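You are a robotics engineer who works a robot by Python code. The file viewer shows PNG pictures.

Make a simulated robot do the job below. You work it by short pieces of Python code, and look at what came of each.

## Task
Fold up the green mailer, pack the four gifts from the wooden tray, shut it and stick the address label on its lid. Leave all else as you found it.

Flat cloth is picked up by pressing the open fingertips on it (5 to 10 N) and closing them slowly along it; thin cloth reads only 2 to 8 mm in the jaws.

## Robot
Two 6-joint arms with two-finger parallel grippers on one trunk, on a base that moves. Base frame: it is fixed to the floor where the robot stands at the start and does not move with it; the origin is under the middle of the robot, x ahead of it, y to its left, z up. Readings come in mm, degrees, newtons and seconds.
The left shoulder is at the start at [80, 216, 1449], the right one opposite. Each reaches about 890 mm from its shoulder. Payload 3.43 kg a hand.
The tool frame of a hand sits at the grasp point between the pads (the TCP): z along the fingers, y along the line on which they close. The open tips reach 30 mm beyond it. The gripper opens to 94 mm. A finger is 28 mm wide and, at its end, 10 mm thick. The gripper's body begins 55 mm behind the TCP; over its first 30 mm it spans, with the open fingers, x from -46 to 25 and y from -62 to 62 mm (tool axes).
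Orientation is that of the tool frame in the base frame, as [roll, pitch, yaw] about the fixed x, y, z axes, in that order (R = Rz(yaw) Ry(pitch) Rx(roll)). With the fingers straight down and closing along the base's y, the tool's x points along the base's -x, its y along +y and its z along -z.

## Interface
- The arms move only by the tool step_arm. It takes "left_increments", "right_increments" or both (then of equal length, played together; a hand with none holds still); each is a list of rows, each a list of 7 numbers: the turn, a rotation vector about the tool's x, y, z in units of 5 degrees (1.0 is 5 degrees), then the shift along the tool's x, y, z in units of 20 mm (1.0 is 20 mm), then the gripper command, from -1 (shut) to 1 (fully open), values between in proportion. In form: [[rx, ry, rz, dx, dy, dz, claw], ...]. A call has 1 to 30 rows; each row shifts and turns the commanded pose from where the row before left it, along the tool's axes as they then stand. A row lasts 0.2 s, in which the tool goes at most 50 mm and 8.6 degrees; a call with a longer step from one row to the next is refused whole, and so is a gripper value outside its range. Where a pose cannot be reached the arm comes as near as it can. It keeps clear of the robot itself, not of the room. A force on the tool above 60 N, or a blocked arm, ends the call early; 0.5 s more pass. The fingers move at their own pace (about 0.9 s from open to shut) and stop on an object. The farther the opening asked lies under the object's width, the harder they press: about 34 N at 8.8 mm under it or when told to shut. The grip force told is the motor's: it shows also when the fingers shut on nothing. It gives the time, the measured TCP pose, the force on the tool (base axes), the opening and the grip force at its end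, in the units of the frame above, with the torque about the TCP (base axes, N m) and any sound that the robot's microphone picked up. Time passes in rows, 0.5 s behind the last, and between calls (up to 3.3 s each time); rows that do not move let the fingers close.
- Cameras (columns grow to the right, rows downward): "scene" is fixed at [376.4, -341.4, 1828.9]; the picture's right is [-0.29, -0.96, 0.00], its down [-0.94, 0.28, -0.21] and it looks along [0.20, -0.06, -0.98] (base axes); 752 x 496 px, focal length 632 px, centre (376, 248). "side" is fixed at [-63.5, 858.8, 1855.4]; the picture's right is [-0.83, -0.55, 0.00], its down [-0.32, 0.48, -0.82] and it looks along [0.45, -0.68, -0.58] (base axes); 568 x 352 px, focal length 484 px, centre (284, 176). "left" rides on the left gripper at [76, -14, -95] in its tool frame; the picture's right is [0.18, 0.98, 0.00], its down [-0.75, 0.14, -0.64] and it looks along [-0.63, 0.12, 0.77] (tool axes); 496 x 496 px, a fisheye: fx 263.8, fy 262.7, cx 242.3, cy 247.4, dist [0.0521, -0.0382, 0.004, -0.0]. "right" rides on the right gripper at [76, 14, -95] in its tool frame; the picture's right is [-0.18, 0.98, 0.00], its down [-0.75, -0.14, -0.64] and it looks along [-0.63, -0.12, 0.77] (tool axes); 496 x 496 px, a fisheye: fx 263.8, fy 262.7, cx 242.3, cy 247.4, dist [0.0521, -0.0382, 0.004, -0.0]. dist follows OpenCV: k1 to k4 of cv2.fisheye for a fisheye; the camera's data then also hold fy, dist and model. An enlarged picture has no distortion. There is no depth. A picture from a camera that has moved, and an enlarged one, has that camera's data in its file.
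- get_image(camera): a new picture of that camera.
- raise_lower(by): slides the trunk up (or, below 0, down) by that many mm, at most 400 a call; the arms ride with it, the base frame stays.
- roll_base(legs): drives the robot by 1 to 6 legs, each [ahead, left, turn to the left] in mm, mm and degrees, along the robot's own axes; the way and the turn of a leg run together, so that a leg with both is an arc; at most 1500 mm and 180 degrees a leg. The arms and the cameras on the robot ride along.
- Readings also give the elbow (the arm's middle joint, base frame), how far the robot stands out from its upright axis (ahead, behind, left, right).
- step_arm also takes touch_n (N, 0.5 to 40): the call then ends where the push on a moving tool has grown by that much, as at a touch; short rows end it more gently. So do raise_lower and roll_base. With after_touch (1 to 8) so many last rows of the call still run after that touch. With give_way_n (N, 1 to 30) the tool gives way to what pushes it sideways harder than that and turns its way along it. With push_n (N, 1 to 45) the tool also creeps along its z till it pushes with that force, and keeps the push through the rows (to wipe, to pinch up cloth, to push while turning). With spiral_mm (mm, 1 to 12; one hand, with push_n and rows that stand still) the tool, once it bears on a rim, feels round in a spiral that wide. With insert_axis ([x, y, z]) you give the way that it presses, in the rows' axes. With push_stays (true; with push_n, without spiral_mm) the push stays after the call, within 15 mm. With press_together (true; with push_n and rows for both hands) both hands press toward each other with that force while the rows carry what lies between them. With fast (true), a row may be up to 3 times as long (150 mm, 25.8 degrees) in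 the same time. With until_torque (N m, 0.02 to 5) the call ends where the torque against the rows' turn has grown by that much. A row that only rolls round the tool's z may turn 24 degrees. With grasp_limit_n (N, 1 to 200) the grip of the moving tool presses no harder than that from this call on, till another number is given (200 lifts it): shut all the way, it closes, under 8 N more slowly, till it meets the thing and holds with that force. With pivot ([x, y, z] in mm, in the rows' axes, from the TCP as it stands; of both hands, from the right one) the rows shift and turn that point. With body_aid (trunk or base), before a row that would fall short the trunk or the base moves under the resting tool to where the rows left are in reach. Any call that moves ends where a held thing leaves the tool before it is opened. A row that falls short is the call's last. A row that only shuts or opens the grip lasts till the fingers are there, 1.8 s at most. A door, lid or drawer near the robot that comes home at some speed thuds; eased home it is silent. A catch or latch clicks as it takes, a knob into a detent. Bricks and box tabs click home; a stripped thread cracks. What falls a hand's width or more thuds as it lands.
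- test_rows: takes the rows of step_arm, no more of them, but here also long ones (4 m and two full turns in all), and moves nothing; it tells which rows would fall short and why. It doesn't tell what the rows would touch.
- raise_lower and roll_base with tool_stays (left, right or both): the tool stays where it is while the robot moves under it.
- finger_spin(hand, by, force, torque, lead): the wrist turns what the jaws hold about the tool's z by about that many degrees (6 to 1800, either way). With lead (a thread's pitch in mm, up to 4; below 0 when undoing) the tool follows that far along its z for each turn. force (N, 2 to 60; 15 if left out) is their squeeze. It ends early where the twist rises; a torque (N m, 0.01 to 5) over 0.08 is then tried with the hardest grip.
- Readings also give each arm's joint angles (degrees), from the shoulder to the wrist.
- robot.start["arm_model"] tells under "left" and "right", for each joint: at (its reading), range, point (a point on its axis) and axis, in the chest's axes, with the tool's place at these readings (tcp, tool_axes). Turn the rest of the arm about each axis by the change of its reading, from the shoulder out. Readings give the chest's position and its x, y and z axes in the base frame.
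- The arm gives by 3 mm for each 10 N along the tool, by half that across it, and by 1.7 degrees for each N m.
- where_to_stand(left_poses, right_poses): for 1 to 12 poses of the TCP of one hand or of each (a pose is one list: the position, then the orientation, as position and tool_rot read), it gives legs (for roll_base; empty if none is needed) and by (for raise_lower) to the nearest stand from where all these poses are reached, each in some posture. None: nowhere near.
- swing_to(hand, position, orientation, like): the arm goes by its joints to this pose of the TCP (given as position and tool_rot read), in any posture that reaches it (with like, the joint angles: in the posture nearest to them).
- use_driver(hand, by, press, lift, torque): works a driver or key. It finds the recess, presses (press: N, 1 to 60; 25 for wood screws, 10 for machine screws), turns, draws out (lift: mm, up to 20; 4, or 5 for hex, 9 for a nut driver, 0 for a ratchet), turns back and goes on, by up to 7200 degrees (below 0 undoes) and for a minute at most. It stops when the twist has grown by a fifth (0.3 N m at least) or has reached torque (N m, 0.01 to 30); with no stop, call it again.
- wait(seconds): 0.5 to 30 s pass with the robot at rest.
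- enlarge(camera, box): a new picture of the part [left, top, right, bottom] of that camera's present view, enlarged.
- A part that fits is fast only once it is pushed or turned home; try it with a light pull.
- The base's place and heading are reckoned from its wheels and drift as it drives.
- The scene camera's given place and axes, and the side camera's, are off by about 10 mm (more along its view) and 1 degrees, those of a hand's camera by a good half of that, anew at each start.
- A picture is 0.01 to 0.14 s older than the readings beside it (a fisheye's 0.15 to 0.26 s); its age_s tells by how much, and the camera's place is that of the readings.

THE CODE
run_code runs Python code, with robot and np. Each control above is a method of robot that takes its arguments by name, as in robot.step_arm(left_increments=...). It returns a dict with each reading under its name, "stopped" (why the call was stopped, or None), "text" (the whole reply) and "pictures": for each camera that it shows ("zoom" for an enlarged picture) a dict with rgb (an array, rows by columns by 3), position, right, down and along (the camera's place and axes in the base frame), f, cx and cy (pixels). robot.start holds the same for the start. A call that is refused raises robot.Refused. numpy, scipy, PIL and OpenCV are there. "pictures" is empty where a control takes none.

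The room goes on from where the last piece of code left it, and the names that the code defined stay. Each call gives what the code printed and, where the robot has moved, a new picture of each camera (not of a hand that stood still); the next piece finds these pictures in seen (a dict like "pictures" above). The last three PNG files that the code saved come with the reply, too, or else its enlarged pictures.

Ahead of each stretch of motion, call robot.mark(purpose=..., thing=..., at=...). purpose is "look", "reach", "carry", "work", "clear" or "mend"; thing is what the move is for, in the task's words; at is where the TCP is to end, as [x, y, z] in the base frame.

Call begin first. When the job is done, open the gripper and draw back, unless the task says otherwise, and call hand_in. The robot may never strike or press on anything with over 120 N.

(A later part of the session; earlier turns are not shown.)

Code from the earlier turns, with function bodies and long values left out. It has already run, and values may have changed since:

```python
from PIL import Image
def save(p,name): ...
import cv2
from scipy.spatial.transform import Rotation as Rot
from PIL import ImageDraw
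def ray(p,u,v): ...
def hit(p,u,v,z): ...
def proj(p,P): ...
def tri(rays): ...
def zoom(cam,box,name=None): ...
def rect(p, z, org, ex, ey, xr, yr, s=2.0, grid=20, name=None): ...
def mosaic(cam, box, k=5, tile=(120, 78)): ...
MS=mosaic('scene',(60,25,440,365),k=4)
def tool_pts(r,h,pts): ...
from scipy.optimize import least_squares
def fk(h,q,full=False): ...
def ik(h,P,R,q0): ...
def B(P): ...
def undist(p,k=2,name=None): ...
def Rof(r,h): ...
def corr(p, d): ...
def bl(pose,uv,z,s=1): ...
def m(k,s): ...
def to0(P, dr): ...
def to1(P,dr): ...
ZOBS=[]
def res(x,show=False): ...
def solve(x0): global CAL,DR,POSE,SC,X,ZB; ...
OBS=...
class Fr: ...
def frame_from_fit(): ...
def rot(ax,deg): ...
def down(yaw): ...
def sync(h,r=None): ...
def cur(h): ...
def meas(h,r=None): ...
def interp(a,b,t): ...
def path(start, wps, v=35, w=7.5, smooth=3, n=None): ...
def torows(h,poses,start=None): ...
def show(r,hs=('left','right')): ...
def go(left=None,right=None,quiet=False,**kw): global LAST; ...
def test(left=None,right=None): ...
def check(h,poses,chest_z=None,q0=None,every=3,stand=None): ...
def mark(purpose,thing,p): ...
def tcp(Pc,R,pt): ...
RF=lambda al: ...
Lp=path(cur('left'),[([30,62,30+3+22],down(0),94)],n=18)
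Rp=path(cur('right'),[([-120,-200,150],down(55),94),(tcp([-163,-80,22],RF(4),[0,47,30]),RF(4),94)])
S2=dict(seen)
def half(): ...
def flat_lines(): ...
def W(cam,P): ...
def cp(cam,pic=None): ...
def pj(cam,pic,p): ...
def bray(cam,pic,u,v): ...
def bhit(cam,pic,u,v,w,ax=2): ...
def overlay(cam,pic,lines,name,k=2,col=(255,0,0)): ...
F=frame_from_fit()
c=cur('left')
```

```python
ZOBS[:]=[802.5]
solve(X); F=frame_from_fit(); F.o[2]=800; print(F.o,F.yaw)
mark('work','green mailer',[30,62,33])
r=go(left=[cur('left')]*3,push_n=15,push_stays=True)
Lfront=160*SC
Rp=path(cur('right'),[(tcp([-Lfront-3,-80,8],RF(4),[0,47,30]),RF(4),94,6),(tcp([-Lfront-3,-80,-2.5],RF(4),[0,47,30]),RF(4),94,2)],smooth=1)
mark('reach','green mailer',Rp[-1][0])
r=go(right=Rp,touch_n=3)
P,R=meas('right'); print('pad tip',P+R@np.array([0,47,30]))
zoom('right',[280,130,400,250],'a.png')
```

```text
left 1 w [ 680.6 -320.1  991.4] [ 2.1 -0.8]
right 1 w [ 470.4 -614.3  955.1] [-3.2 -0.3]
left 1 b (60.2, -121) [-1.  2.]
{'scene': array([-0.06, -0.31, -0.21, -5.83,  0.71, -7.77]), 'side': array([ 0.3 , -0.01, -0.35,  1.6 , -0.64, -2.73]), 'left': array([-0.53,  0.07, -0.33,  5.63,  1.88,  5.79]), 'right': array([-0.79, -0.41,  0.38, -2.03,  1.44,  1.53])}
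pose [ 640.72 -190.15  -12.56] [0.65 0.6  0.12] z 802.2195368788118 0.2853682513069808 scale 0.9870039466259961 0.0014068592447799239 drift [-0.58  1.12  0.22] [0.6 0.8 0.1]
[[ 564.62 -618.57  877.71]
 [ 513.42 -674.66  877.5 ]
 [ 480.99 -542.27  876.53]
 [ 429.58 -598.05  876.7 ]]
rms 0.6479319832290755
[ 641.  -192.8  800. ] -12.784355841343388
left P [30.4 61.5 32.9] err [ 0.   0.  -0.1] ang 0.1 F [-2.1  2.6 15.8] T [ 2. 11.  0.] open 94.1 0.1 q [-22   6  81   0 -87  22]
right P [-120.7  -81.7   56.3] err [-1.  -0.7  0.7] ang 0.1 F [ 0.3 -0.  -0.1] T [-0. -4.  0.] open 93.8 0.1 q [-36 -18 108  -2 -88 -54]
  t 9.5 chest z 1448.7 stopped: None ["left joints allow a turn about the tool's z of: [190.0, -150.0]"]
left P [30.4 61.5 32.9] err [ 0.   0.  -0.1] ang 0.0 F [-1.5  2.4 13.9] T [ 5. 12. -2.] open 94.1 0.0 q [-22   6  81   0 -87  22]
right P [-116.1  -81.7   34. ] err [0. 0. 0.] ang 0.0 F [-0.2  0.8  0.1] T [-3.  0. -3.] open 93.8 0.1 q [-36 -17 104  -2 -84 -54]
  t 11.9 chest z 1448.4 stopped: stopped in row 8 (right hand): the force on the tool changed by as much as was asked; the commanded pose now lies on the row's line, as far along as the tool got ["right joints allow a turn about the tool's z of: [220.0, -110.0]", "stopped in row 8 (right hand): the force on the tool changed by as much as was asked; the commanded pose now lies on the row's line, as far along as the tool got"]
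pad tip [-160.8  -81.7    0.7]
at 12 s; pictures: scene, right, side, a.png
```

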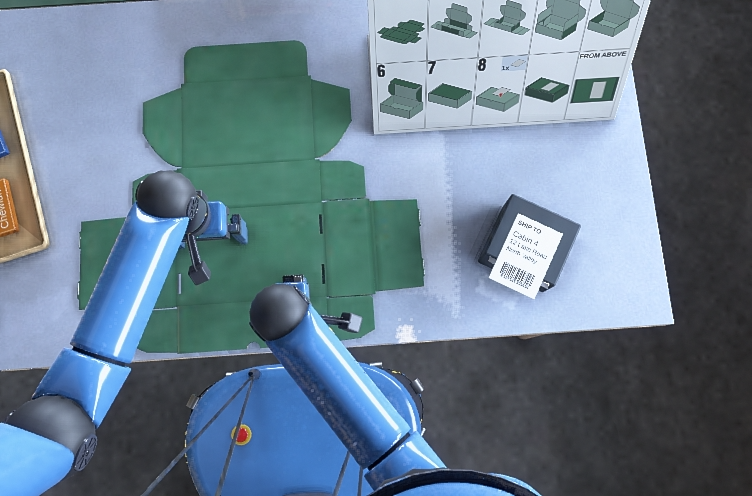

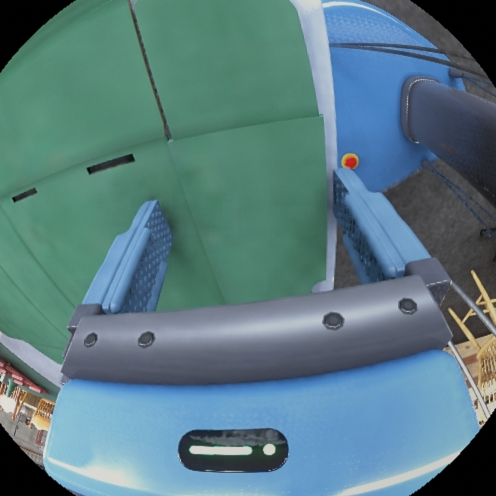

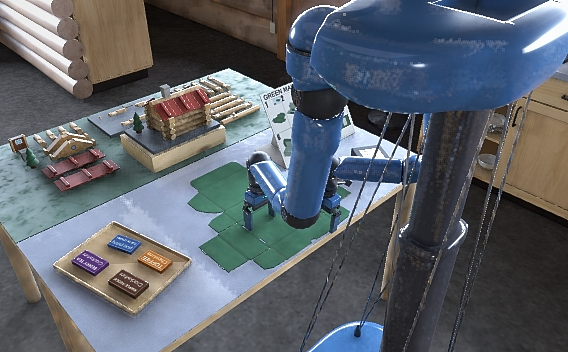

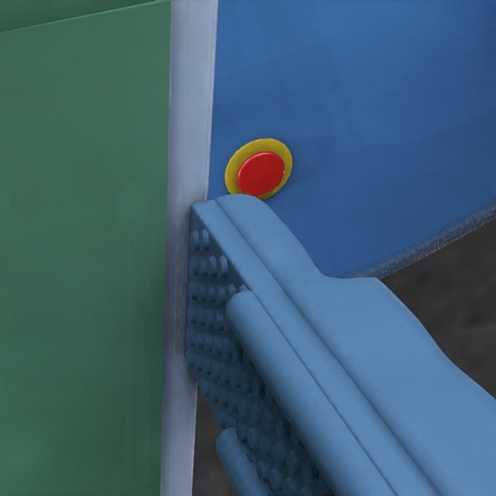

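```python
c=cur('right')
mark('reach','green mailer',c[0]+[5,0,0])
r=go(right=path(c,[(c[0]+[8,0,0],None,None)],v=1,smooth=1),touch_n=3)
P,R=meas('right'); print('pad tip',P+R@np.array([0,47,30]))
zoom('right',[280,130,400,250],'a.png')
```

```text
left P [30.4 61.4 32.9] err [ 0.  -0.1 -0.1] ang 0.0 F [-2.6  2.8 14.3] T [ 3. 10.  1.] open 94.1 0.1 q [-22   6  81   0 -87  22]
right P [-114.2  -81.9   33.4] err [0. 0. 0.] ang 0.0 F [-0.7 -0.4 -0.2] T [ 1. -5. -2.] open 93.8 0.1 q [-35 -16 104  -2 -84 -55]
  t 13.2 chest z 1448.4 stopped: stopped in row 4 (right hand): the force on the tool changed by as much as was asked; the commanded pose now lies on the row's line, as far along as the tool got ["right joints allow a turn about the tool's z of: [220.0, -110.0]", "stopped in row 4 (right hand): the force on the tool changed by as much as was asked; the commanded pose now lies on the row's line, as far along as the tool got"]
pad tip [-159.   -81.9    0.2]
at 13 s; pictures: scene, side, a.png
```

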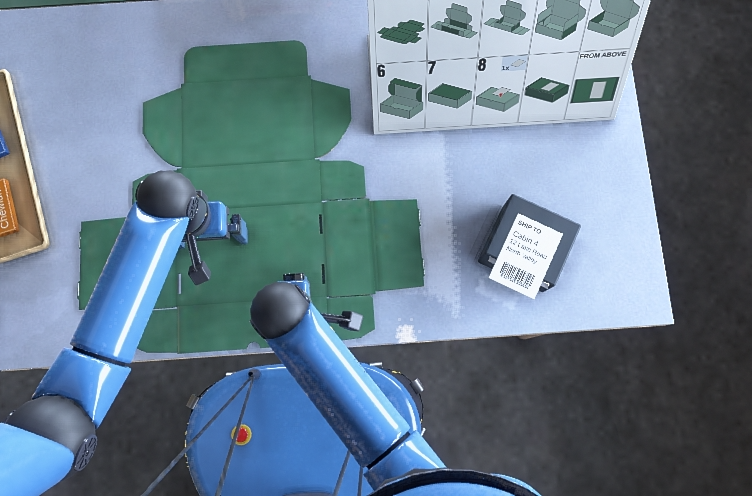

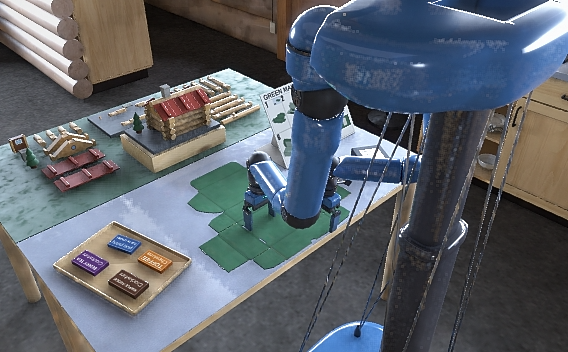

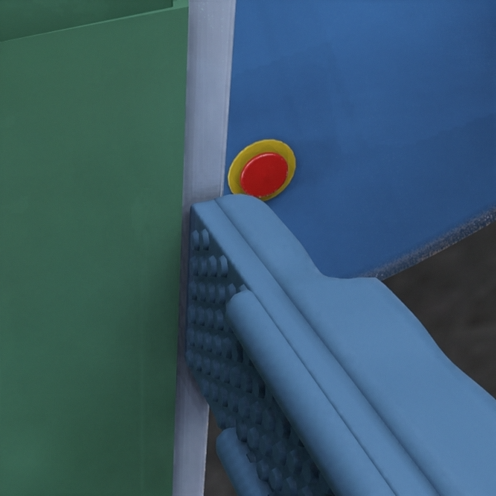

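```python
mark('work','green mailer',cur('right')[0]+[3.5,0,0.4])
c=cur('right')
r=go(right=path(c,[(c[0]+[3.5,0,0.4],None,None)],v=1.8,smooth=1))
P,R=meas('right'); print('pad tip',P+R@np.array([0,47,30]))
zoom('right',[280,130,400,250],'a.png')
```

```text
left P [30.7 61.2 33. ] err [ 0.4 -0.2  0. ] ang 0.1 F [-1.3  1.2 14.7] T [ 5.  7. -1.] open 94.1 0.1 q [-22   6  81   0 -87  22]
right P [-111.2  -83.9   34. ] err [-0.5 -2.   0.2] ang 0.3 F [-2.8 -1.2 -0.3] T [ 4. 10.  1.] open 93.8 0.0 q [-35 -16 103  -2 -84 -55]
  t 13.8 chest z 1448.4 stopped: None ["right joints allow a turn about the tool's z of: [220.0, -110.0]"]
pad tip [-156.1  -83.8    1. ]
at 14 s; pictures: scene, side, a.png
```

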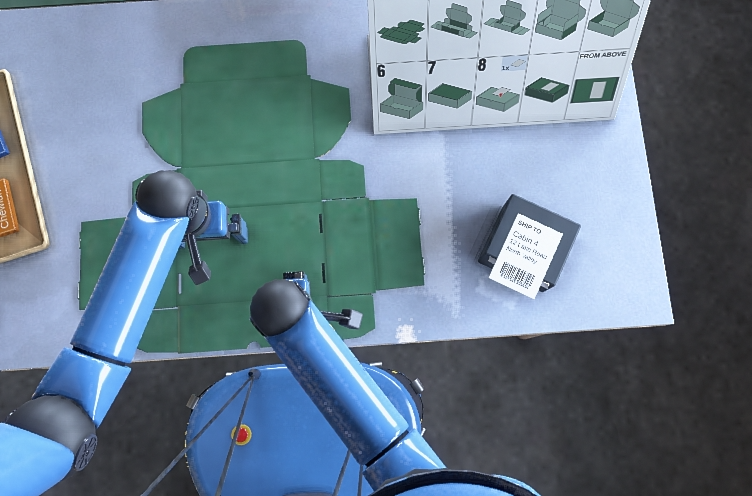

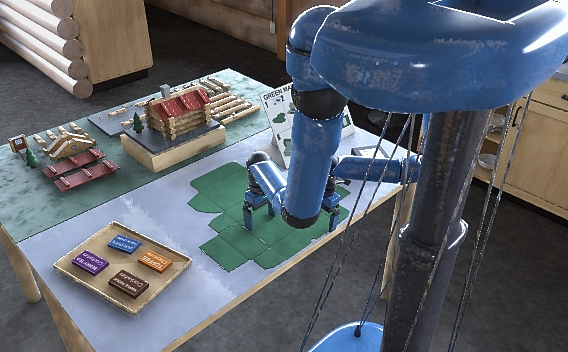

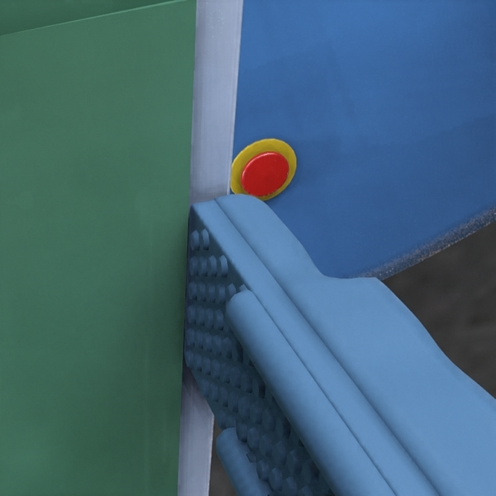

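```python
c=cur('right'); pt=np.array([0,47,29.]); p0=c[0]+c[1]@pt; print(p0)
H=np.array([-81.1,p0[1],2.0]); L0=H[0]-p0[0]
def fw(th,al,dL,adv=0):
    R=RF(al); t=np.radians(th)
    Pc=H+(L0-dL)*np.array([-np.cos(t),0,np.sin(t)])
    return (tcp(Pc,R,pt-[0,0,adv]),R,94)
Rp=[fw(th,4+th*0.4,min(1.5,0.6+th*.2)) for th in (1,3,6,10,14,18,22,25,28)]
mark('work','green mailer',Rp[-1][0])
r=go(right=Rp+[Rp[-1]]*2)
```

```text
[-155.6  -81.9    1.6]
left P [31.  61.1 32.9] err [ 0.6 -0.4 -0.1] ang 0.2 F [-2.   1.  14.1] T [1. 5. 9.] open 94.0 0.0 q [-22   6  81   0 -87  22]
right P [-108.   -80.8   77.6] err [-0.2  1.2  1. ] ang 0.2 F [ 0.8 -0.7  0.4] T [-1.  1.  1.] open 93.8 0.0 q [-40 -21 114 -10 -81 -49]
  t 16.6 chest z 1448.5 stopped: None ["right joints allow a turn about the tool's z of: [220.0, -120.0]"]
at 17 s; pictures: scene, right, side
```

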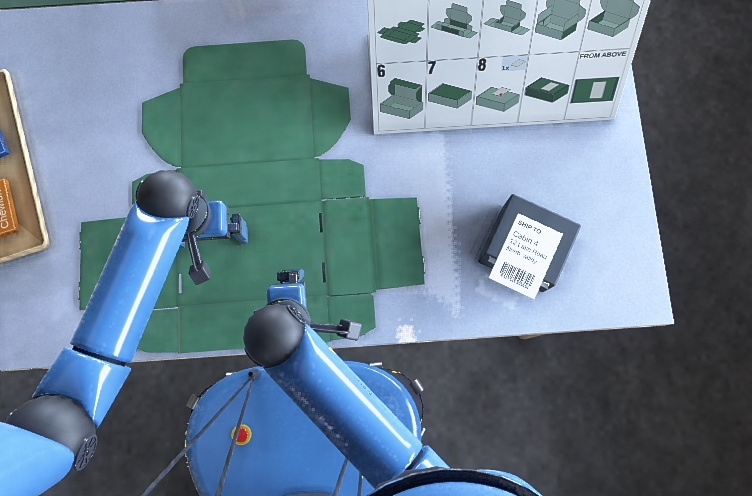

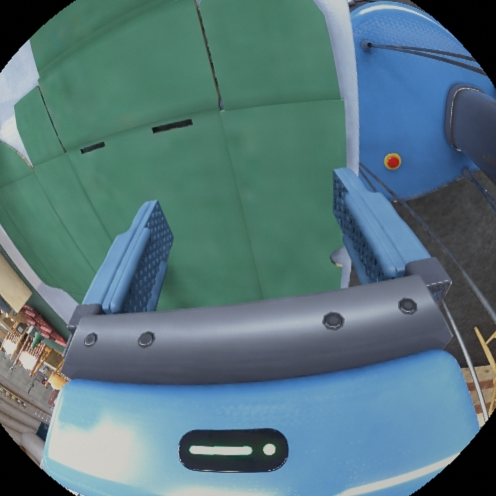

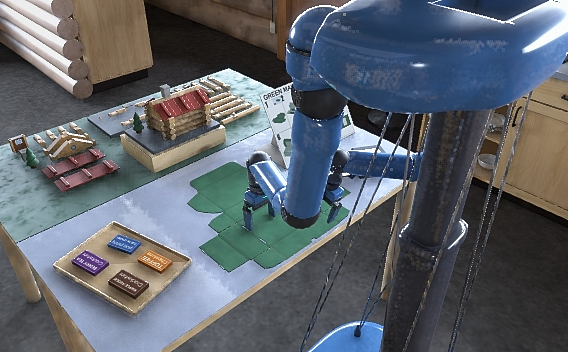

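```python
S3=dict(seen)
overlay('right',S3['right'],flat_lines(),'a.png')
z=zoom('side',[240,205,350,275]); overlay('side',z,flat_lines(),'b.png')
z=zoom('scene',[110,190,440,370]); overlay('scene',z,flat_lines(),'c.png')
```

```text
at 17 s; pictures: a.png, b.png, c.png
```

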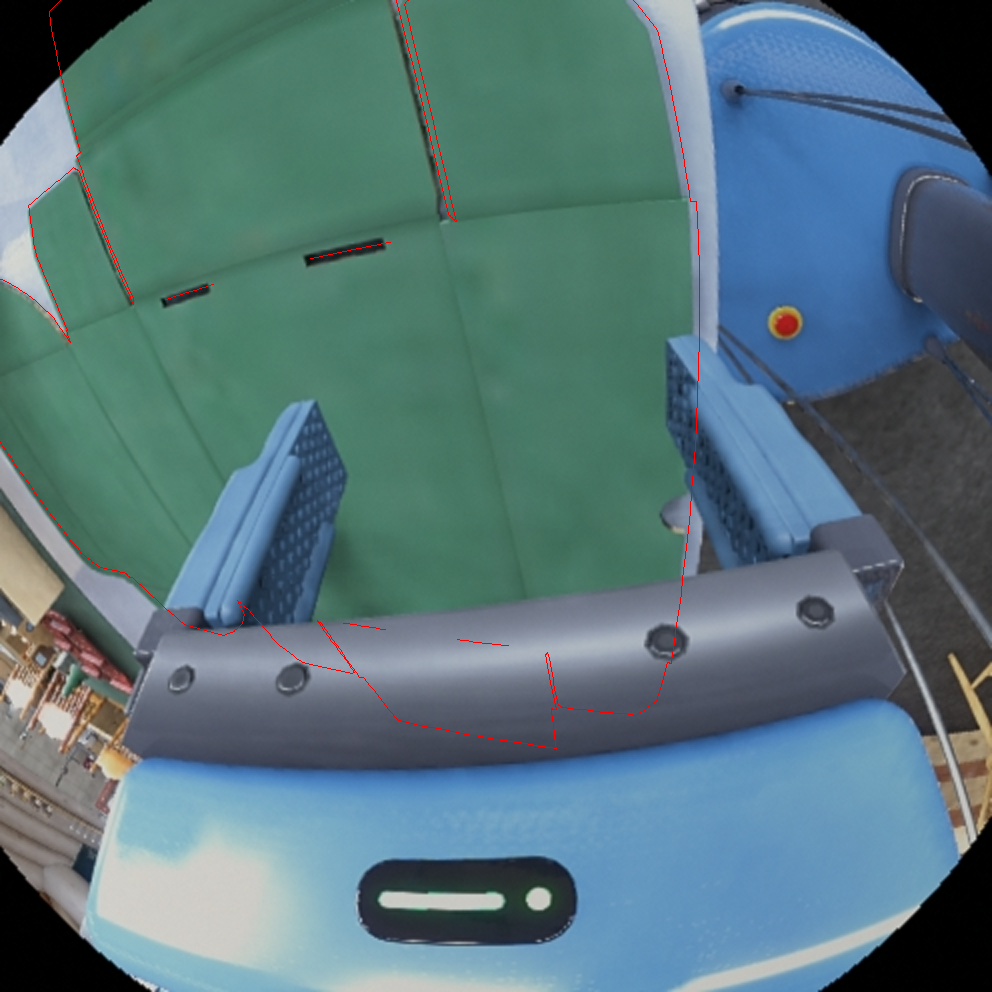

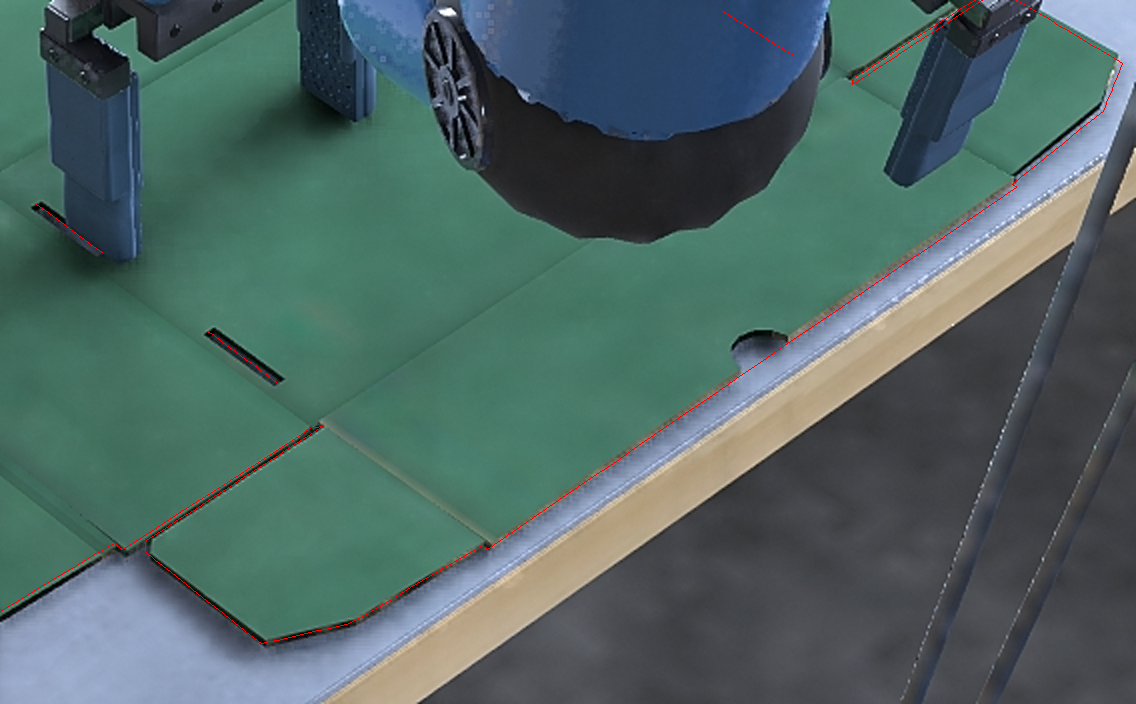

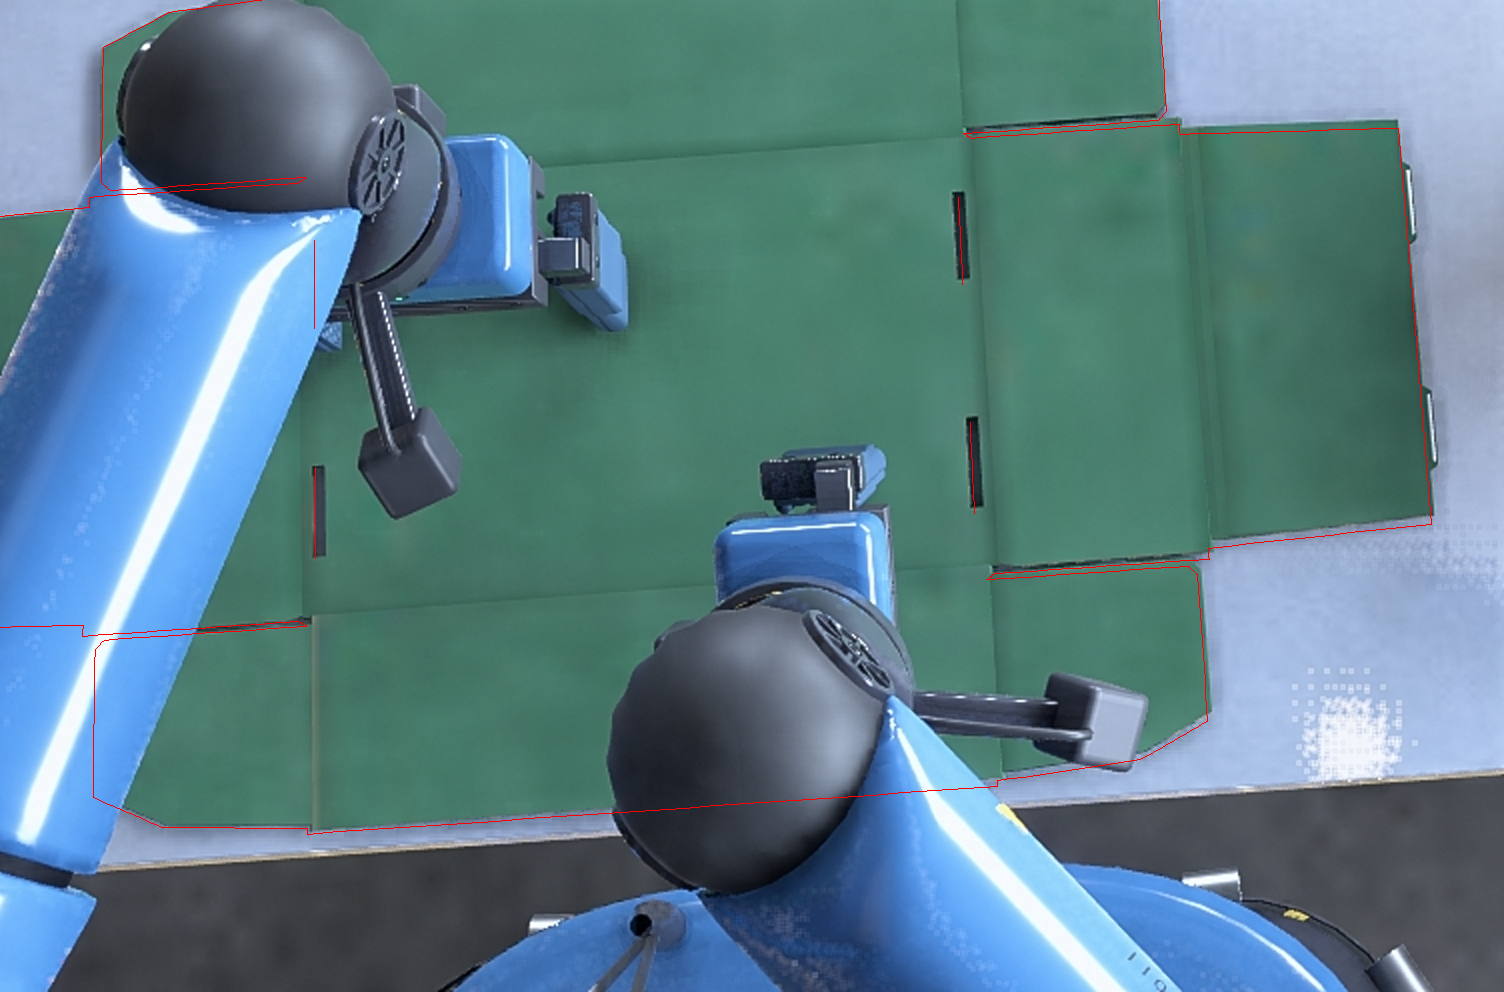

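```python
def lean(R,deg): return R@Rot.from_rotvec([0,np.radians(deg),0]).as_matrix()
for al,be,v in [(35,0,-95),(35,20,-95),(35,-20,-95),(30,0,-100),(35,-35,-95)]:
    R=lean(RF(al),be); P=tcp([-178,v,-6],R,[0,47,30])
    print(al,be,'wrist',P-205*R[:,2]); test(right=path(cur('right'),[(P,R,94)],v=15))
```

```text
35 0 wrist [-274.3  -95.   213.5]
6 rows; right hand would fall short: row 5, 6 (row 5: the arm would meet the robot's body; short by 5.0 mm and 1.0 degrees; no clear posture reaches the last pose from here; it does with the base 71.0 mm ahead and 71.0 to the left; it does with the tool turned by [-6.0, 12.0, -6.0] degrees about the base axes; with body_aid the robot looks for a place from which the rows are in reach)
35 20 wrist [-266.2  -14.6  201.8]
6 rows; right hand would fall short: row 4, 5, 6 (row 4: the arm would meet the robot's body; short by 7.0 mm and 3.0 degrees; no clear posture reaches the last pose from here; it does with the base 0.0 mm ahead and 100.0 to the left; it does with the tool turned by [6.0, 13.0, -4.0] degrees about the base axes; with body_aid the robot looks for a place from which the rows are in reach)
35 -20 wrist [-266.2 -175.4  201.8]
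7 rows; every row is in reach
30 0 wrist [-254.8 -100.   221. ]
6 rows; every row is in reach
35 -35 wrist [-249.9 -229.8  178.6]
8 rows; every row is in reach
at 17 s; pictures: scene, side
```

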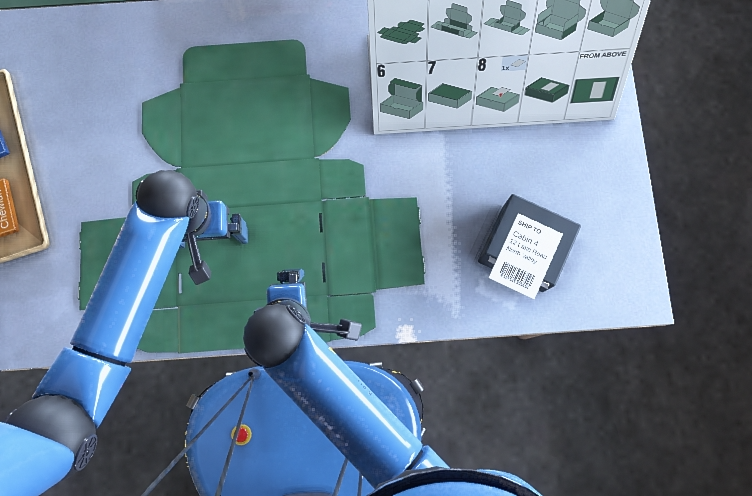

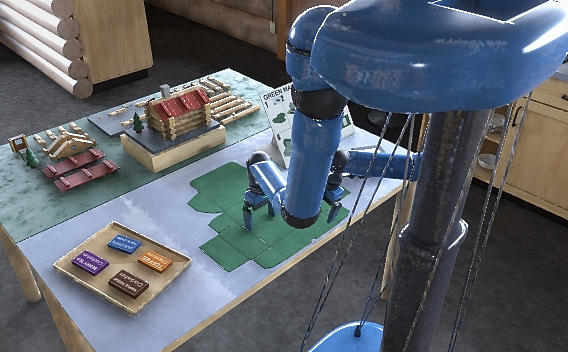

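```python
c=cur('left')
mark('mend','green mailer',c[0]+[-24,0,0])
r=go(left=path(c,[(c[0]+[-24,0,0],None,None)],v=7,smooth=2),push_n=16,push_stays=True)
sync('left')
R=RF(30)
Rp=path(cur('right'),[(tcp([-194,-100,16],R,[0,47,30]),R,94,20),(tcp([-180,-100,-8],R,[0,47,30]),R,94,10)],smooth=2)
mark('mend','green mailer',Rp[-1][0])
r=go(right=Rp)
P,R=meas('right'); print('pad tip',P+R@np.array([0,47,30]))
zoom('right',[280,130,400,250],'a.png')
```

```text
left P [10.4 58.6 32. ] err [ 4.  -2.9 -1. ] ang 0.5 F [ 6.6  0.6 17.7] T [4. 1. 4.] open 93.9 0.1 q [-23   3  85   0 -87  23]
right P [-105.1  -81.6   76.1] err [ 2.6  0.4 -0.5] ang 0.2 F [ 0.7 -0.7  0.1] T [ 2.  1. -1.] open 93.8 0.0 q [-40 -21 114 -10 -81 -49]
  t 18.0 chest z 1448.6 stopped: None ["left joints allow a turn about the tool's z of: [190.0, -140.0]"]
left P [11.8 60.  34.1] err [1.4 1.4 2.1] ang 0.1 F [ 5.3 -0.5 15.2] T [10.  6. -7.] open 93.9 0.0 q [-23   2  85   0 -87  23]
right P [-152.7 -100.1   40.5] err [ 1.6 -0.1 -1. ] ang 0.3 F [-0.5 -0.2  0.2] T [ 2.  1. -3.] open 93.8 0.1 q [-59 -31 110 -28 -64 -22]
  t 19.9 chest z 1448.6 stopped: None ["right joints allow a turn about the tool's z of: [190.0, -150.0]"]
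pad tip [-178.5 -100.    -8.9]
at 20 s; pictures: scene, right, left, side, a.png
```

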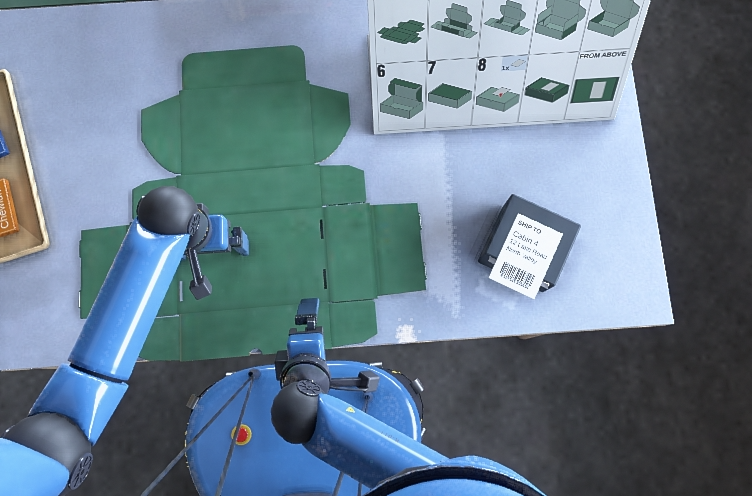

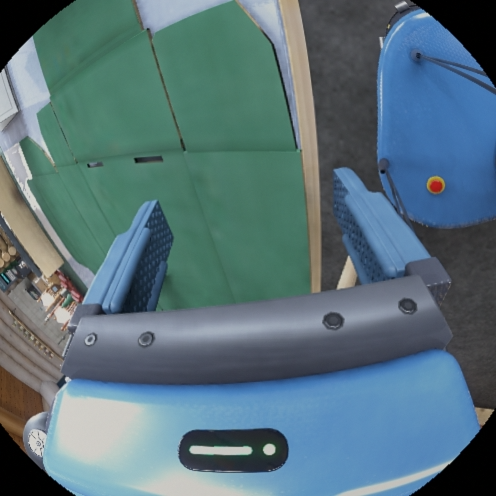

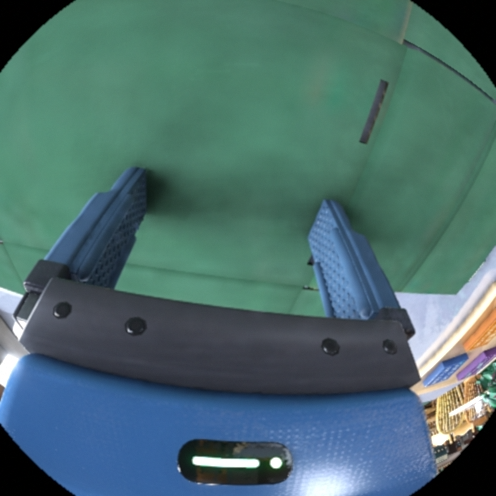

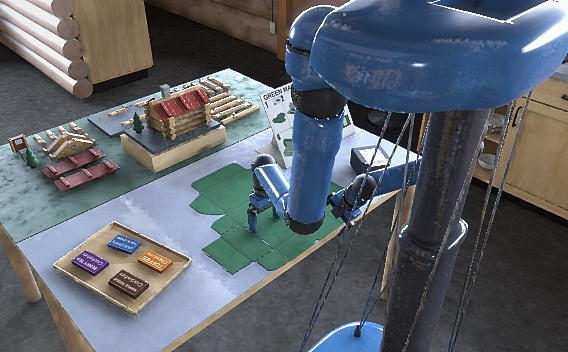

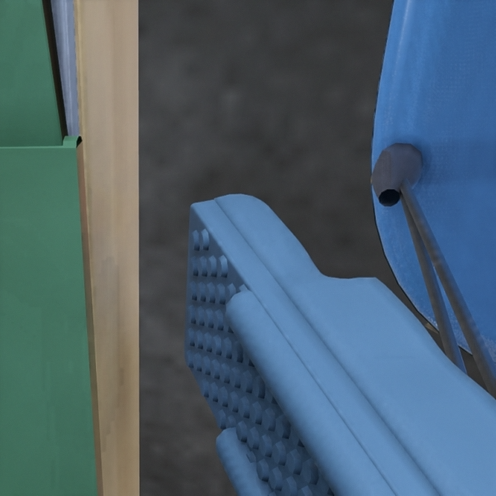

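```python
HU,HV,EV,WH,LL,LV=81.1,125.,122.3,76.9,158.1,115.
def panels():
    Pn={}
    Pn['base']=(None,None,None,[(-HU,-HV),(-HU,HV),(HU,HV),(HU,-HV)])
    Pn['fw']=('base',(-HU,0),(0,1,0),[(-HU,-EV),(-HU-WH,-EV),(-HU-WH,EV),(-HU,EV)])
    Pn['bw']=('base',(HU,0),(0,-1,0),[(HU,-EV),(HU+WH,-EV),(HU+WH,EV),(HU,EV)])
    u1=HU+WH;u2=u1+LL
    Pn['lid']=('bw',(u1,0),(0,-1,0),[(u1,-LV),(u2,-LV),(u2,LV),(u1,LV)])
    Pn['tuck']=('lid',(u2,0),(0,-1,0),[(u2,-110),(366,-110),(381,-104),(387.2,-89),(387.2,89),(381,104),(366,110),(u2,110)])
    for s,n in((1,'L'),(-1,'R')):
        ax=(s,0,0)
        for t,k,par in((-1,'f','fw'),(1,'b','bw')):
            Pn[k+'e'+n]=(par,(0,s*EV),ax,[(t*a,s*b) for a,b in[(84,EV),(84,195.5),(87.3,198.7),(140,198.7),(152.1,174),(156,EV)]])
        Pn['ow'+n]=('base',(0,s*HV),ax,[(-82,s*HV),(-82,s*203),(82,s*203),(82,s*HV)])
        Pn['sp'+n]=('ow'+n,(0,s*203),ax,[(-78,s*203),(-78,s*209),(78,s*209),(78,s*203)])
        Pn['iw'+n]=('sp'+n,(0,s*209),ax,[(-78,s*209),(-74.7,s*284.5),(74.7,s*284.5),(78,s*209)])
        Pn['df'+n]=('lid',(0,s*LV),ax,[(a,s*b) for a,b in[(160,LV),(165.5,134),(179.5,151),(202,168.5),(227,182.6),(285.2,182.6),(309,LV)]])
    return Pn
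PN=panels()
ST={'u':0.,'v':0.,'yaw':0.}; ST.update({k:0. for k in PN if k!='base'})
def ptf(st):
    T={}
    for k,(par,p,ax,_) in PN.items():
        if par is None:
            T[k]=(rot('w',st['yaw'])@rot('u',st.get('roll',0))@rot('v',st.get('pitch',0)),np.array([st['u'],st['v'],1.5+st.get('w',0)]))
        else:
            R0,t0=T[par]; Rr=rot(ax,st[k]); p3=np.array([p[0],p[1],0.])
            T[k]=(R0@Rr,R0@(p3-Rr@p3)+t0)
    return T
def ppt(st,k,p):
    R,t=ptf(st)[k]; p=np.array(p,float); return p@R.T+t
def blines(st,z=1.5,only=None):
    T=ptf(st);L=[]
    for k,(par,p,ax,poly) in PN.items():
        if only and k not in only: continue
        R,t=T[k]; q=np.array([(a,b,z) for a,b in poly+poly[:1]]); L.append(q@R.T+t)
    R,t=T['base']
    for s in(1,-1):
        for a,b in((26,59.4),(-26,-59.4)): L.append(np.array([(a,s*119.4,1.5),(b,s*119.4,1.5)])@R.T+t)
    return L
def fit(obs,keys,st=None,verbose=True):
    # obs: (cam,pic,panel,(u,v[,z]),(px,py))
    st=dict(st or ST)
    def f(x):
        s=dict(st); s.update(zip(keys,x)); T=ptf(s); out=[]
        for cam,pic,k,p,uv in obs:
            p=np.array(list(p)+([1.5] if len(p)==2 else []),float); P=T[k][0]@p+T[k][1]
            o,d=bray(cam,pic,*uv); out+=list(np.cross(P-o,d))
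        return np.array(out)
    s=least_squares(f,[st.get(k,0) for k in keys]); st.update(zip(keys,s.x))
    if verbose: print({k:round(float(v),1) for k,v in zip(keys,s.x)},'res mm',np.linalg.norm(s.fun.reshape(-1,3),axis=1))
    return st
def green(im):
    im=im.astype(np.float32); return (im[...,1]-np.maximum(im[...,0],im[...,2]))/(im.sum(2)/3+15)
from scipy.ndimage import map_coordinates,gaussian_filter
def edgefit(views,keys,st=None,only=None,rng=(8,4,2),z=1.5):
    st=dict(st or ST); G=[gaussian_filter(green(p['rgb']),.7) for c,p in views]
    S=[]
    for k,(par,p,ax,poly) in PN.items():
        if only and k not in only: continue
        q=np.array(poly+poly[:1],float); cen=q[:-1].mean(0)
        for a,b in zip(q,q[1:]):
            l=np.linalg.norm(b-a); n=np.array([(b-a)[1],-(b-a)[0]])/l; n*=np.sign(n@((a+b)/2-cen))
            for t in np.arange(4,l-3,6): S.append((k,np.r_[a+(b-a)*t/l,z],np.r_[n,0],np.r_[(b-a)/l,0]))
    def PP(s,SS,off=0,tan=0):
        T=ptf(s); return np.array([T[k][0]@(p+n*off+t*tan)+T[k][1] for k,p,n,t in SS])
    for rg in rng:
        M=[]
        for (cam,pic),g in zip(views,G):
            a=pj(cam,pic,PP(st,S)); b=pj(cam,pic,PP(st,S,1))-a; tt=pj(cam,pic,PP(st,S,0,1))-a
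            sc=np.linalg.norm(tt,axis=1); nn=np.stack([tt[:,1],-tt[:,0]],1)/sc[:,None]; nn*=np.sign((nn*b).sum(1))[:,None]
            sc=np.maximum(sc,np.linalg.norm(b,axis=1))
            ts=np.linspace(-rg-2,rg+2,61); X=a[:,None,:]+nn[:,None,:]*(sc[:,None]*ts)[...,None]
            v=map_coordinates(g,[X[...,1],X[...,0]],order=1,cval=np.nan); br=map_coordinates(pic['rgb'].mean(2),[X[:,-1,1],X[:,-1,0]],order=1)
            sel=[];tg=[]
            for i in range(len(S)):
                if np.isnan(v[i]).any() or v[i,:5].min()<.08 or v[i,-5:].max()>.02 or br[i]<90: continue
                th=(v[i,:5].mean()+max(v[i,-5:].mean(),-.1))/2; j=np.argmax(v[i]<th)
                sel.append(i); tg.append(X[i,j-1]+(X[i,j]-X[i,j-1])*(v[i,j-1]-th)/(v[i,j-1]-v[i,j]))
            if sel: M.append((cam,pic,[S[i] for i in sel],np.array(tg),nn[sel]/sc[sel,None]))
        def f(x):
            s=dict(st); s.update(zip(keys,x)); return np.concatenate([((pj(c,p,PP(s,SS))-tg)*nn).sum(1) for c,p,SS,tg,nn in M])
        s=least_squares(f,[st.get(k,0) for k in keys],loss='cauchy',f_scale=rg/3); st.update(zip(keys,s.x))
    print({k:round(float(st[k]),2) for k in keys},'n',len(s.fun),'med',np.round(np.median(np.abs(s.fun)),2))
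    return st
print('start'); edgefit([('scene',MS)],['u','v','yaw'])
zs=zoom('scene',[60,25,440,375])
ST=edgefit([('scene',zs)],['u','v','yaw'],dict(ST,u=-13,yaw=1))
_=edgefit([('right',seen['right'])],['u','v','yaw'])
overlay('scene',zs,blines(ST),'a.png'); overlay('right',seen['right'],blines(ST),'b.png')
```

```text
start
{'u': -0.03, 'v': 0.11, 'yaw': 0.01} n 317 med 0.25
{'u': -11.12, 'v': -0.72, 'yaw': 0.89} n 269 med 0.37
{'u': -10.62, 'v': -1.64, 'yaw': 1.16} n 90 med 0.3
at 20 s; pictures: a.png, b.png
```

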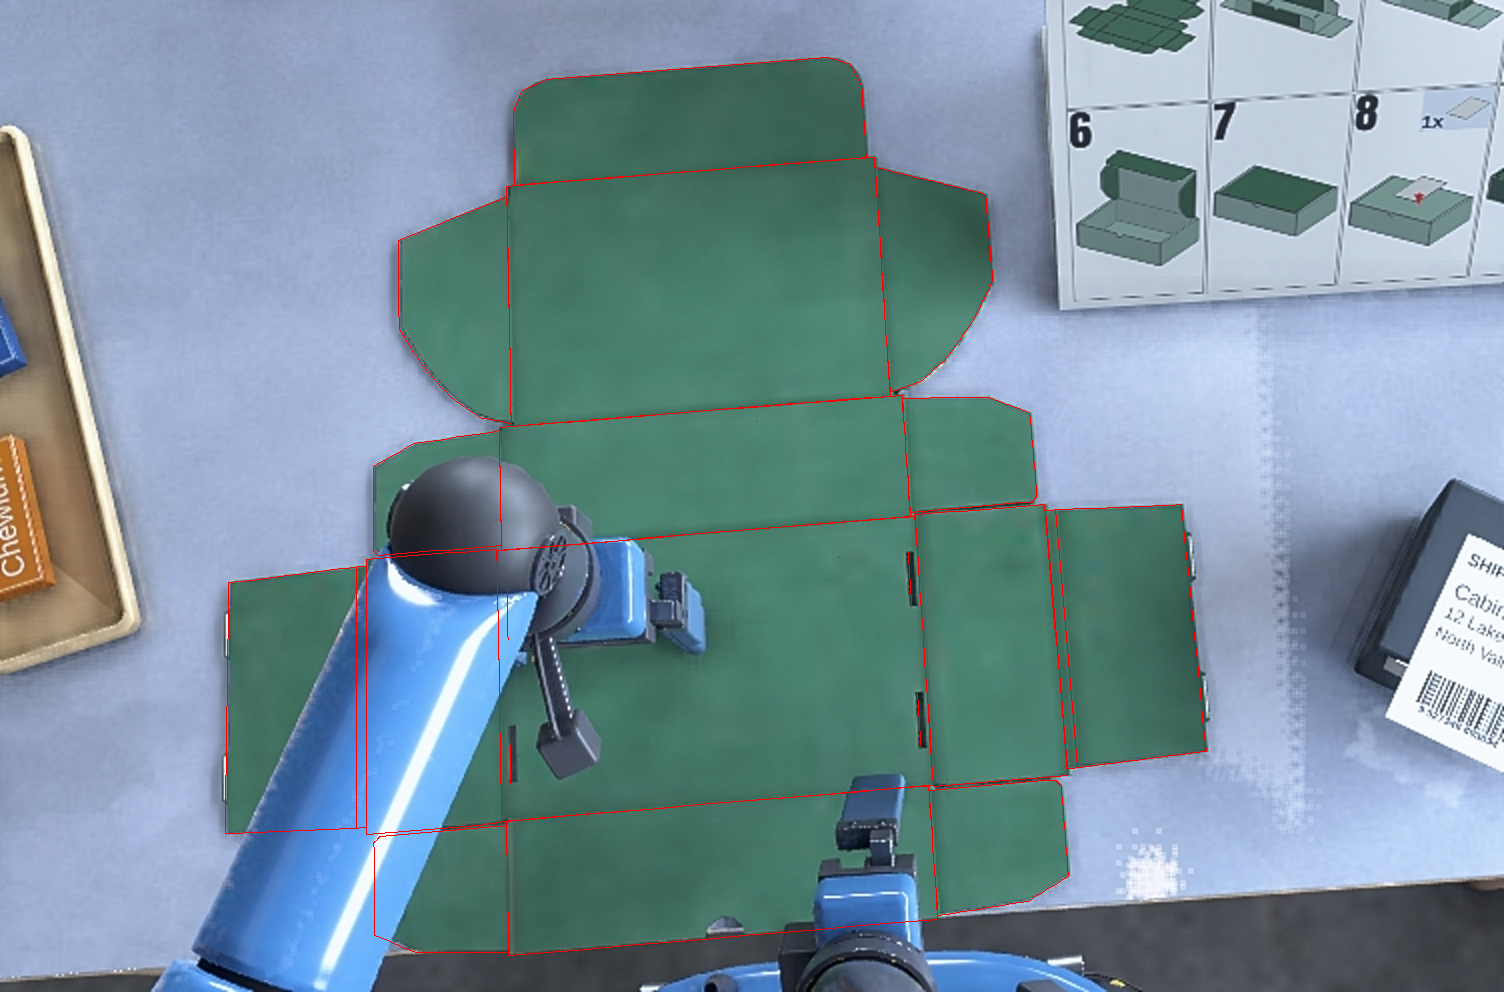

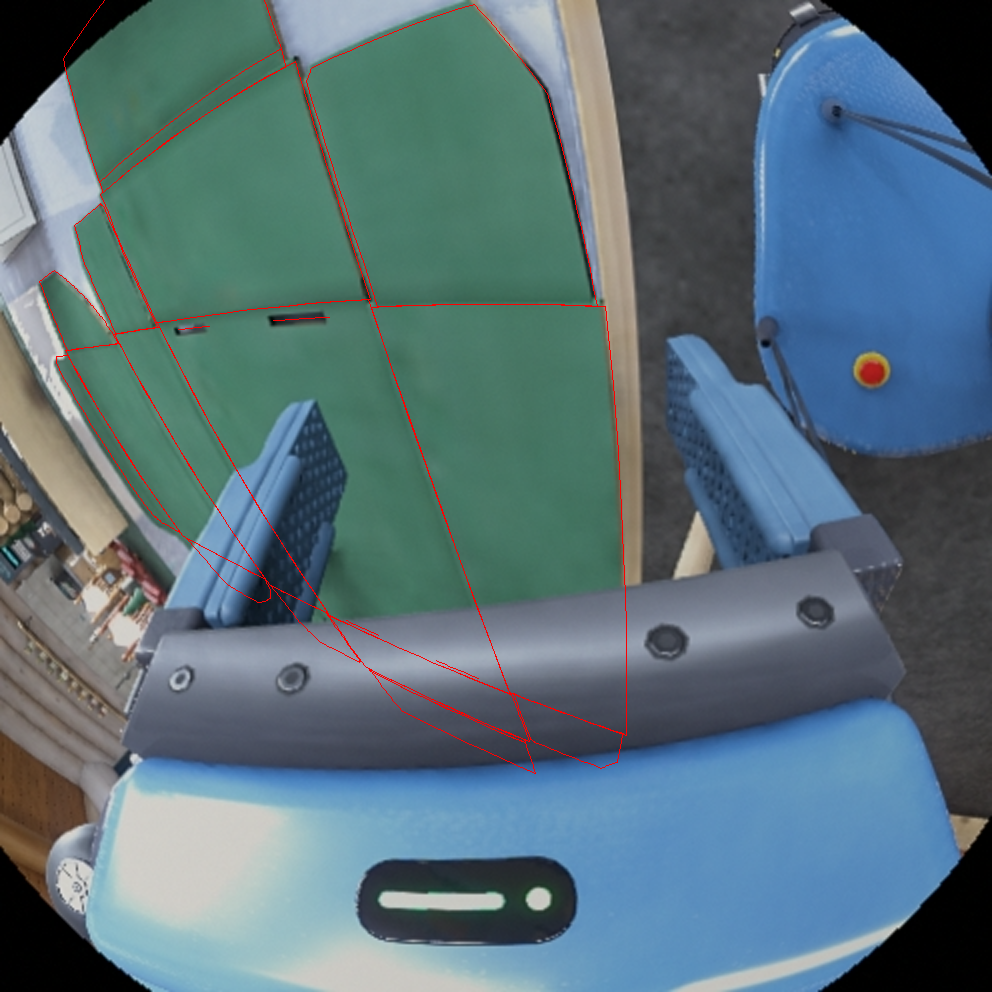

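```python
c=cur('left')
mark('mend','green mailer',c[0]+[-18,0,0])
r=go(left=path(c,[(c[0]+[-18,0,0],None,None)],v=7,smooth=2),push_n=18,push_stays=True)
sync('left')
zs=zoom('scene',[60,25,440,375])
ST=edgefit([('scene',zs)],['u','v','yaw'],dict(ST,u=-24))
z=zoom('right',[280,130,400,250],'a.png')
print(ppt(ST,'fw',[-158,-100,0]))
```

```text
left P [-6.6 58.7 32.2] err [0.9 0.1 0.2] ang 0.1 F [ 6.7  0.8 15.9] T [13.  6. -5.] open 94.1 0.1 q [-24   0  88   0 -87  24]
right P [-152.8 -100.4   40.2] err [ 1.5 -0.4 -1.3] ang 0.2 F [-0.4 -0.7 -1. ] T [-0. -4.  3.] open 93.8 0.1 q [-59 -31 109 -28 -64 -22]
  t 21.1 chest z 1448.6 stopped: None ["left joints allow a turn about the tool's z of: [190.0, -140.0]"]
{'u': -24.57, 'v': -1.25, 'yaw': 1.28} n 272 med 0.4
[-180.3 -104.8    1.5]
at 21 s; pictures: scene, left, side, a.png
```

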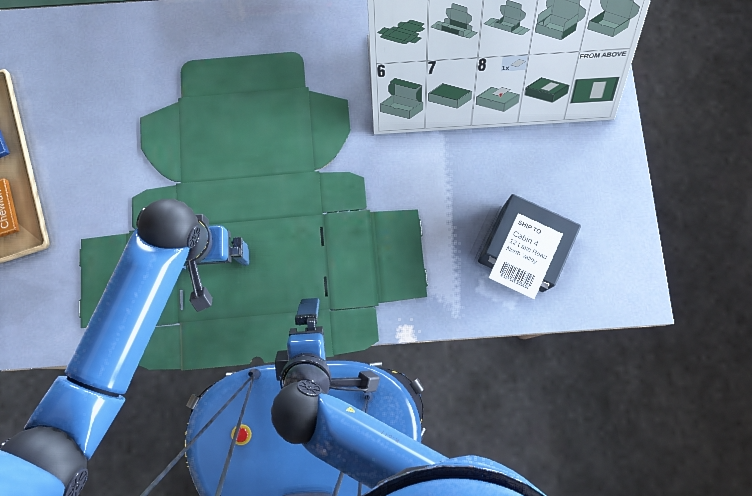

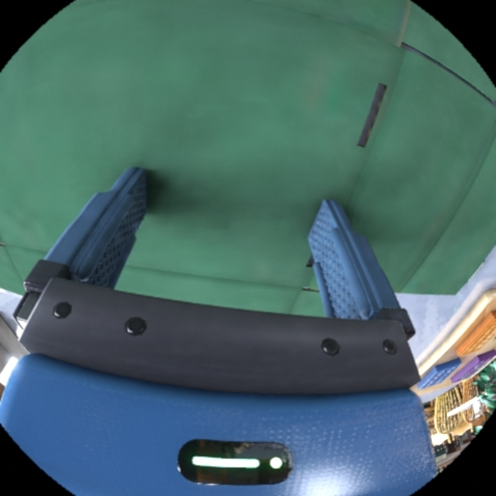

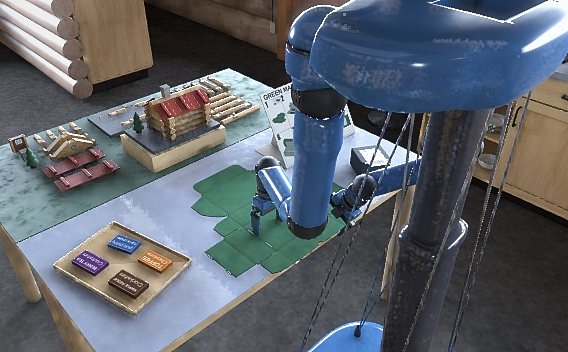

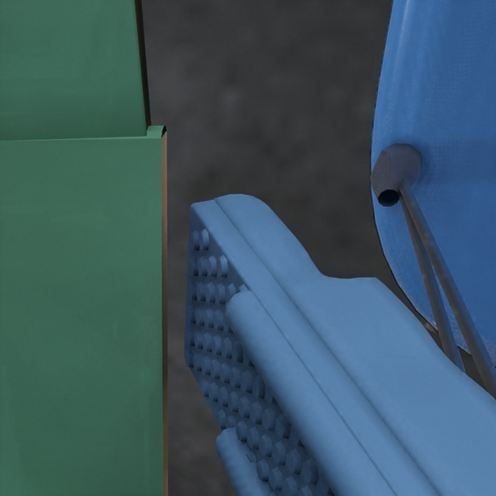

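```python
sync('right')
def fw(th,al,z=18,dL=1.5,v=-96):
    R=rot('w',ST['yaw'])@RF(al); Pc=ppt(dict(ST,fw=th),'fw',[-158+dL,v,-1.5])
    return (tcp(Pc,R,[0,47,z]),R,94)
Rp=[fw(0,30,dL=0)]+[fw(th,30,z=18-th*0.05) for th in (3,8,14,21,28,35,40)]
mark('work','green mailer',Rp[-1][0])
r=go(right=Rp+[Rp[-1]]*3)
```

```text
left P [-6.8 58.5 32.2] err [-0.2 -0.2  0. ] ang 0.4 F [ 7.4  1.1 19.2] T [11.  0.  8.] open 94.1 0.0 q [-24   0  88   0 -87  25]
right P [-132.4  -99.    87.1] err [-2.8  0.6  0.9] ang 0.3 F [-6.3 -2.9 -0.8] T [-8. 21. 10.] open 93.8 0.1 q [-52 -31 118 -24 -69 -34]
  t 23.3 chest z 1449.0 stopped: None ["right joints allow a turn about the tool's z of: [200.0, -130.0]"]
at 23 s; pictures: scene, right, side
```

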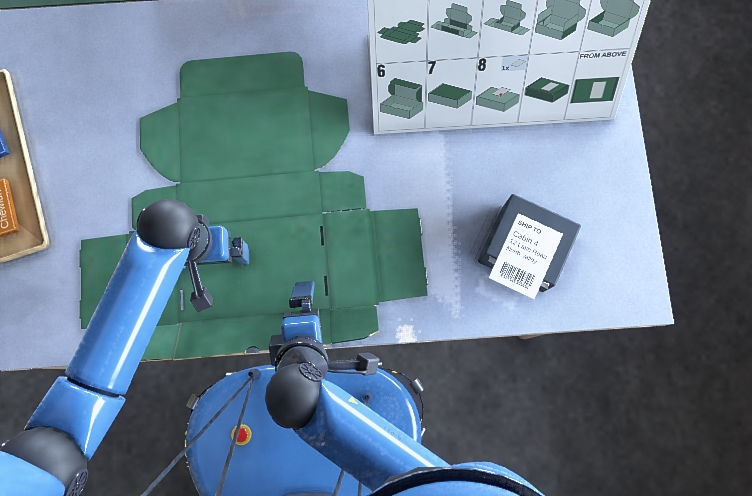

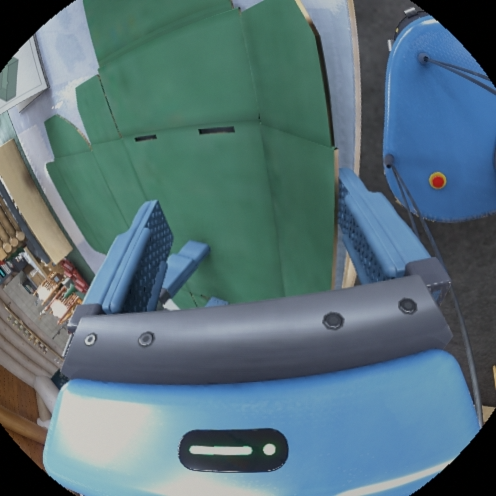

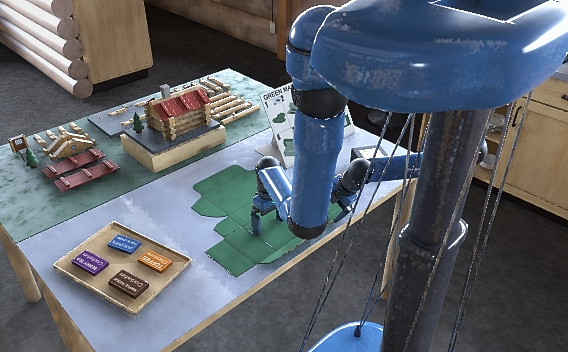

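```python
zs=zoom('scene',[60,25,440,375])
ST=edgefit([('scene',zs)],['u','v','yaw'],ST,only=['owL','owR','iwL','iwR','beL','beR','dfL','dfR','tuck'])
z=zoom('side',[215,195,365,290])
ST=edgefit([('side',z)],['fw'],dict(ST,fw=36),only=['feL'])
overlay('side',z,blines(ST),'a.png'); overlay('right',seen['right'],blines(ST),'b.png')
```

```text
{'u': -24.18, 'v': -1.63, 'yaw': 1.63} n 250 med 0.41
Traceback (most recent call last):
  File "code29", line 5, in <module>
    ST=edgefit([('side',z)],['fw'],dict(ST,fw=36),only=['feL'])
  File "code26", line 84, in edgefit
    s=least_squares(f,[st.get(k,0) for k in keys],loss='cauchy',f_scale=rg/3); st.update(zip(keys,s.x))
  File "code26", line 83, in f
    s=dict(st); s.update(zip(keys,x)); return np.concatenate([((pj(c,p,PP(s,SS))-tg)*nn).sum(1) for c,p,SS,tg,nn in M])
                                              ~~~~~~~~~~~~~~^^^^^^^^^^^^^^^^^^^^^^^^^^^^^^^^^^^^^^^^^^^^^^^^^^^^^^^^^^^
ValueError: need at least one array to concatenate
at 23 s; pictures: 086_zoom.png, 087_zoom.png
```

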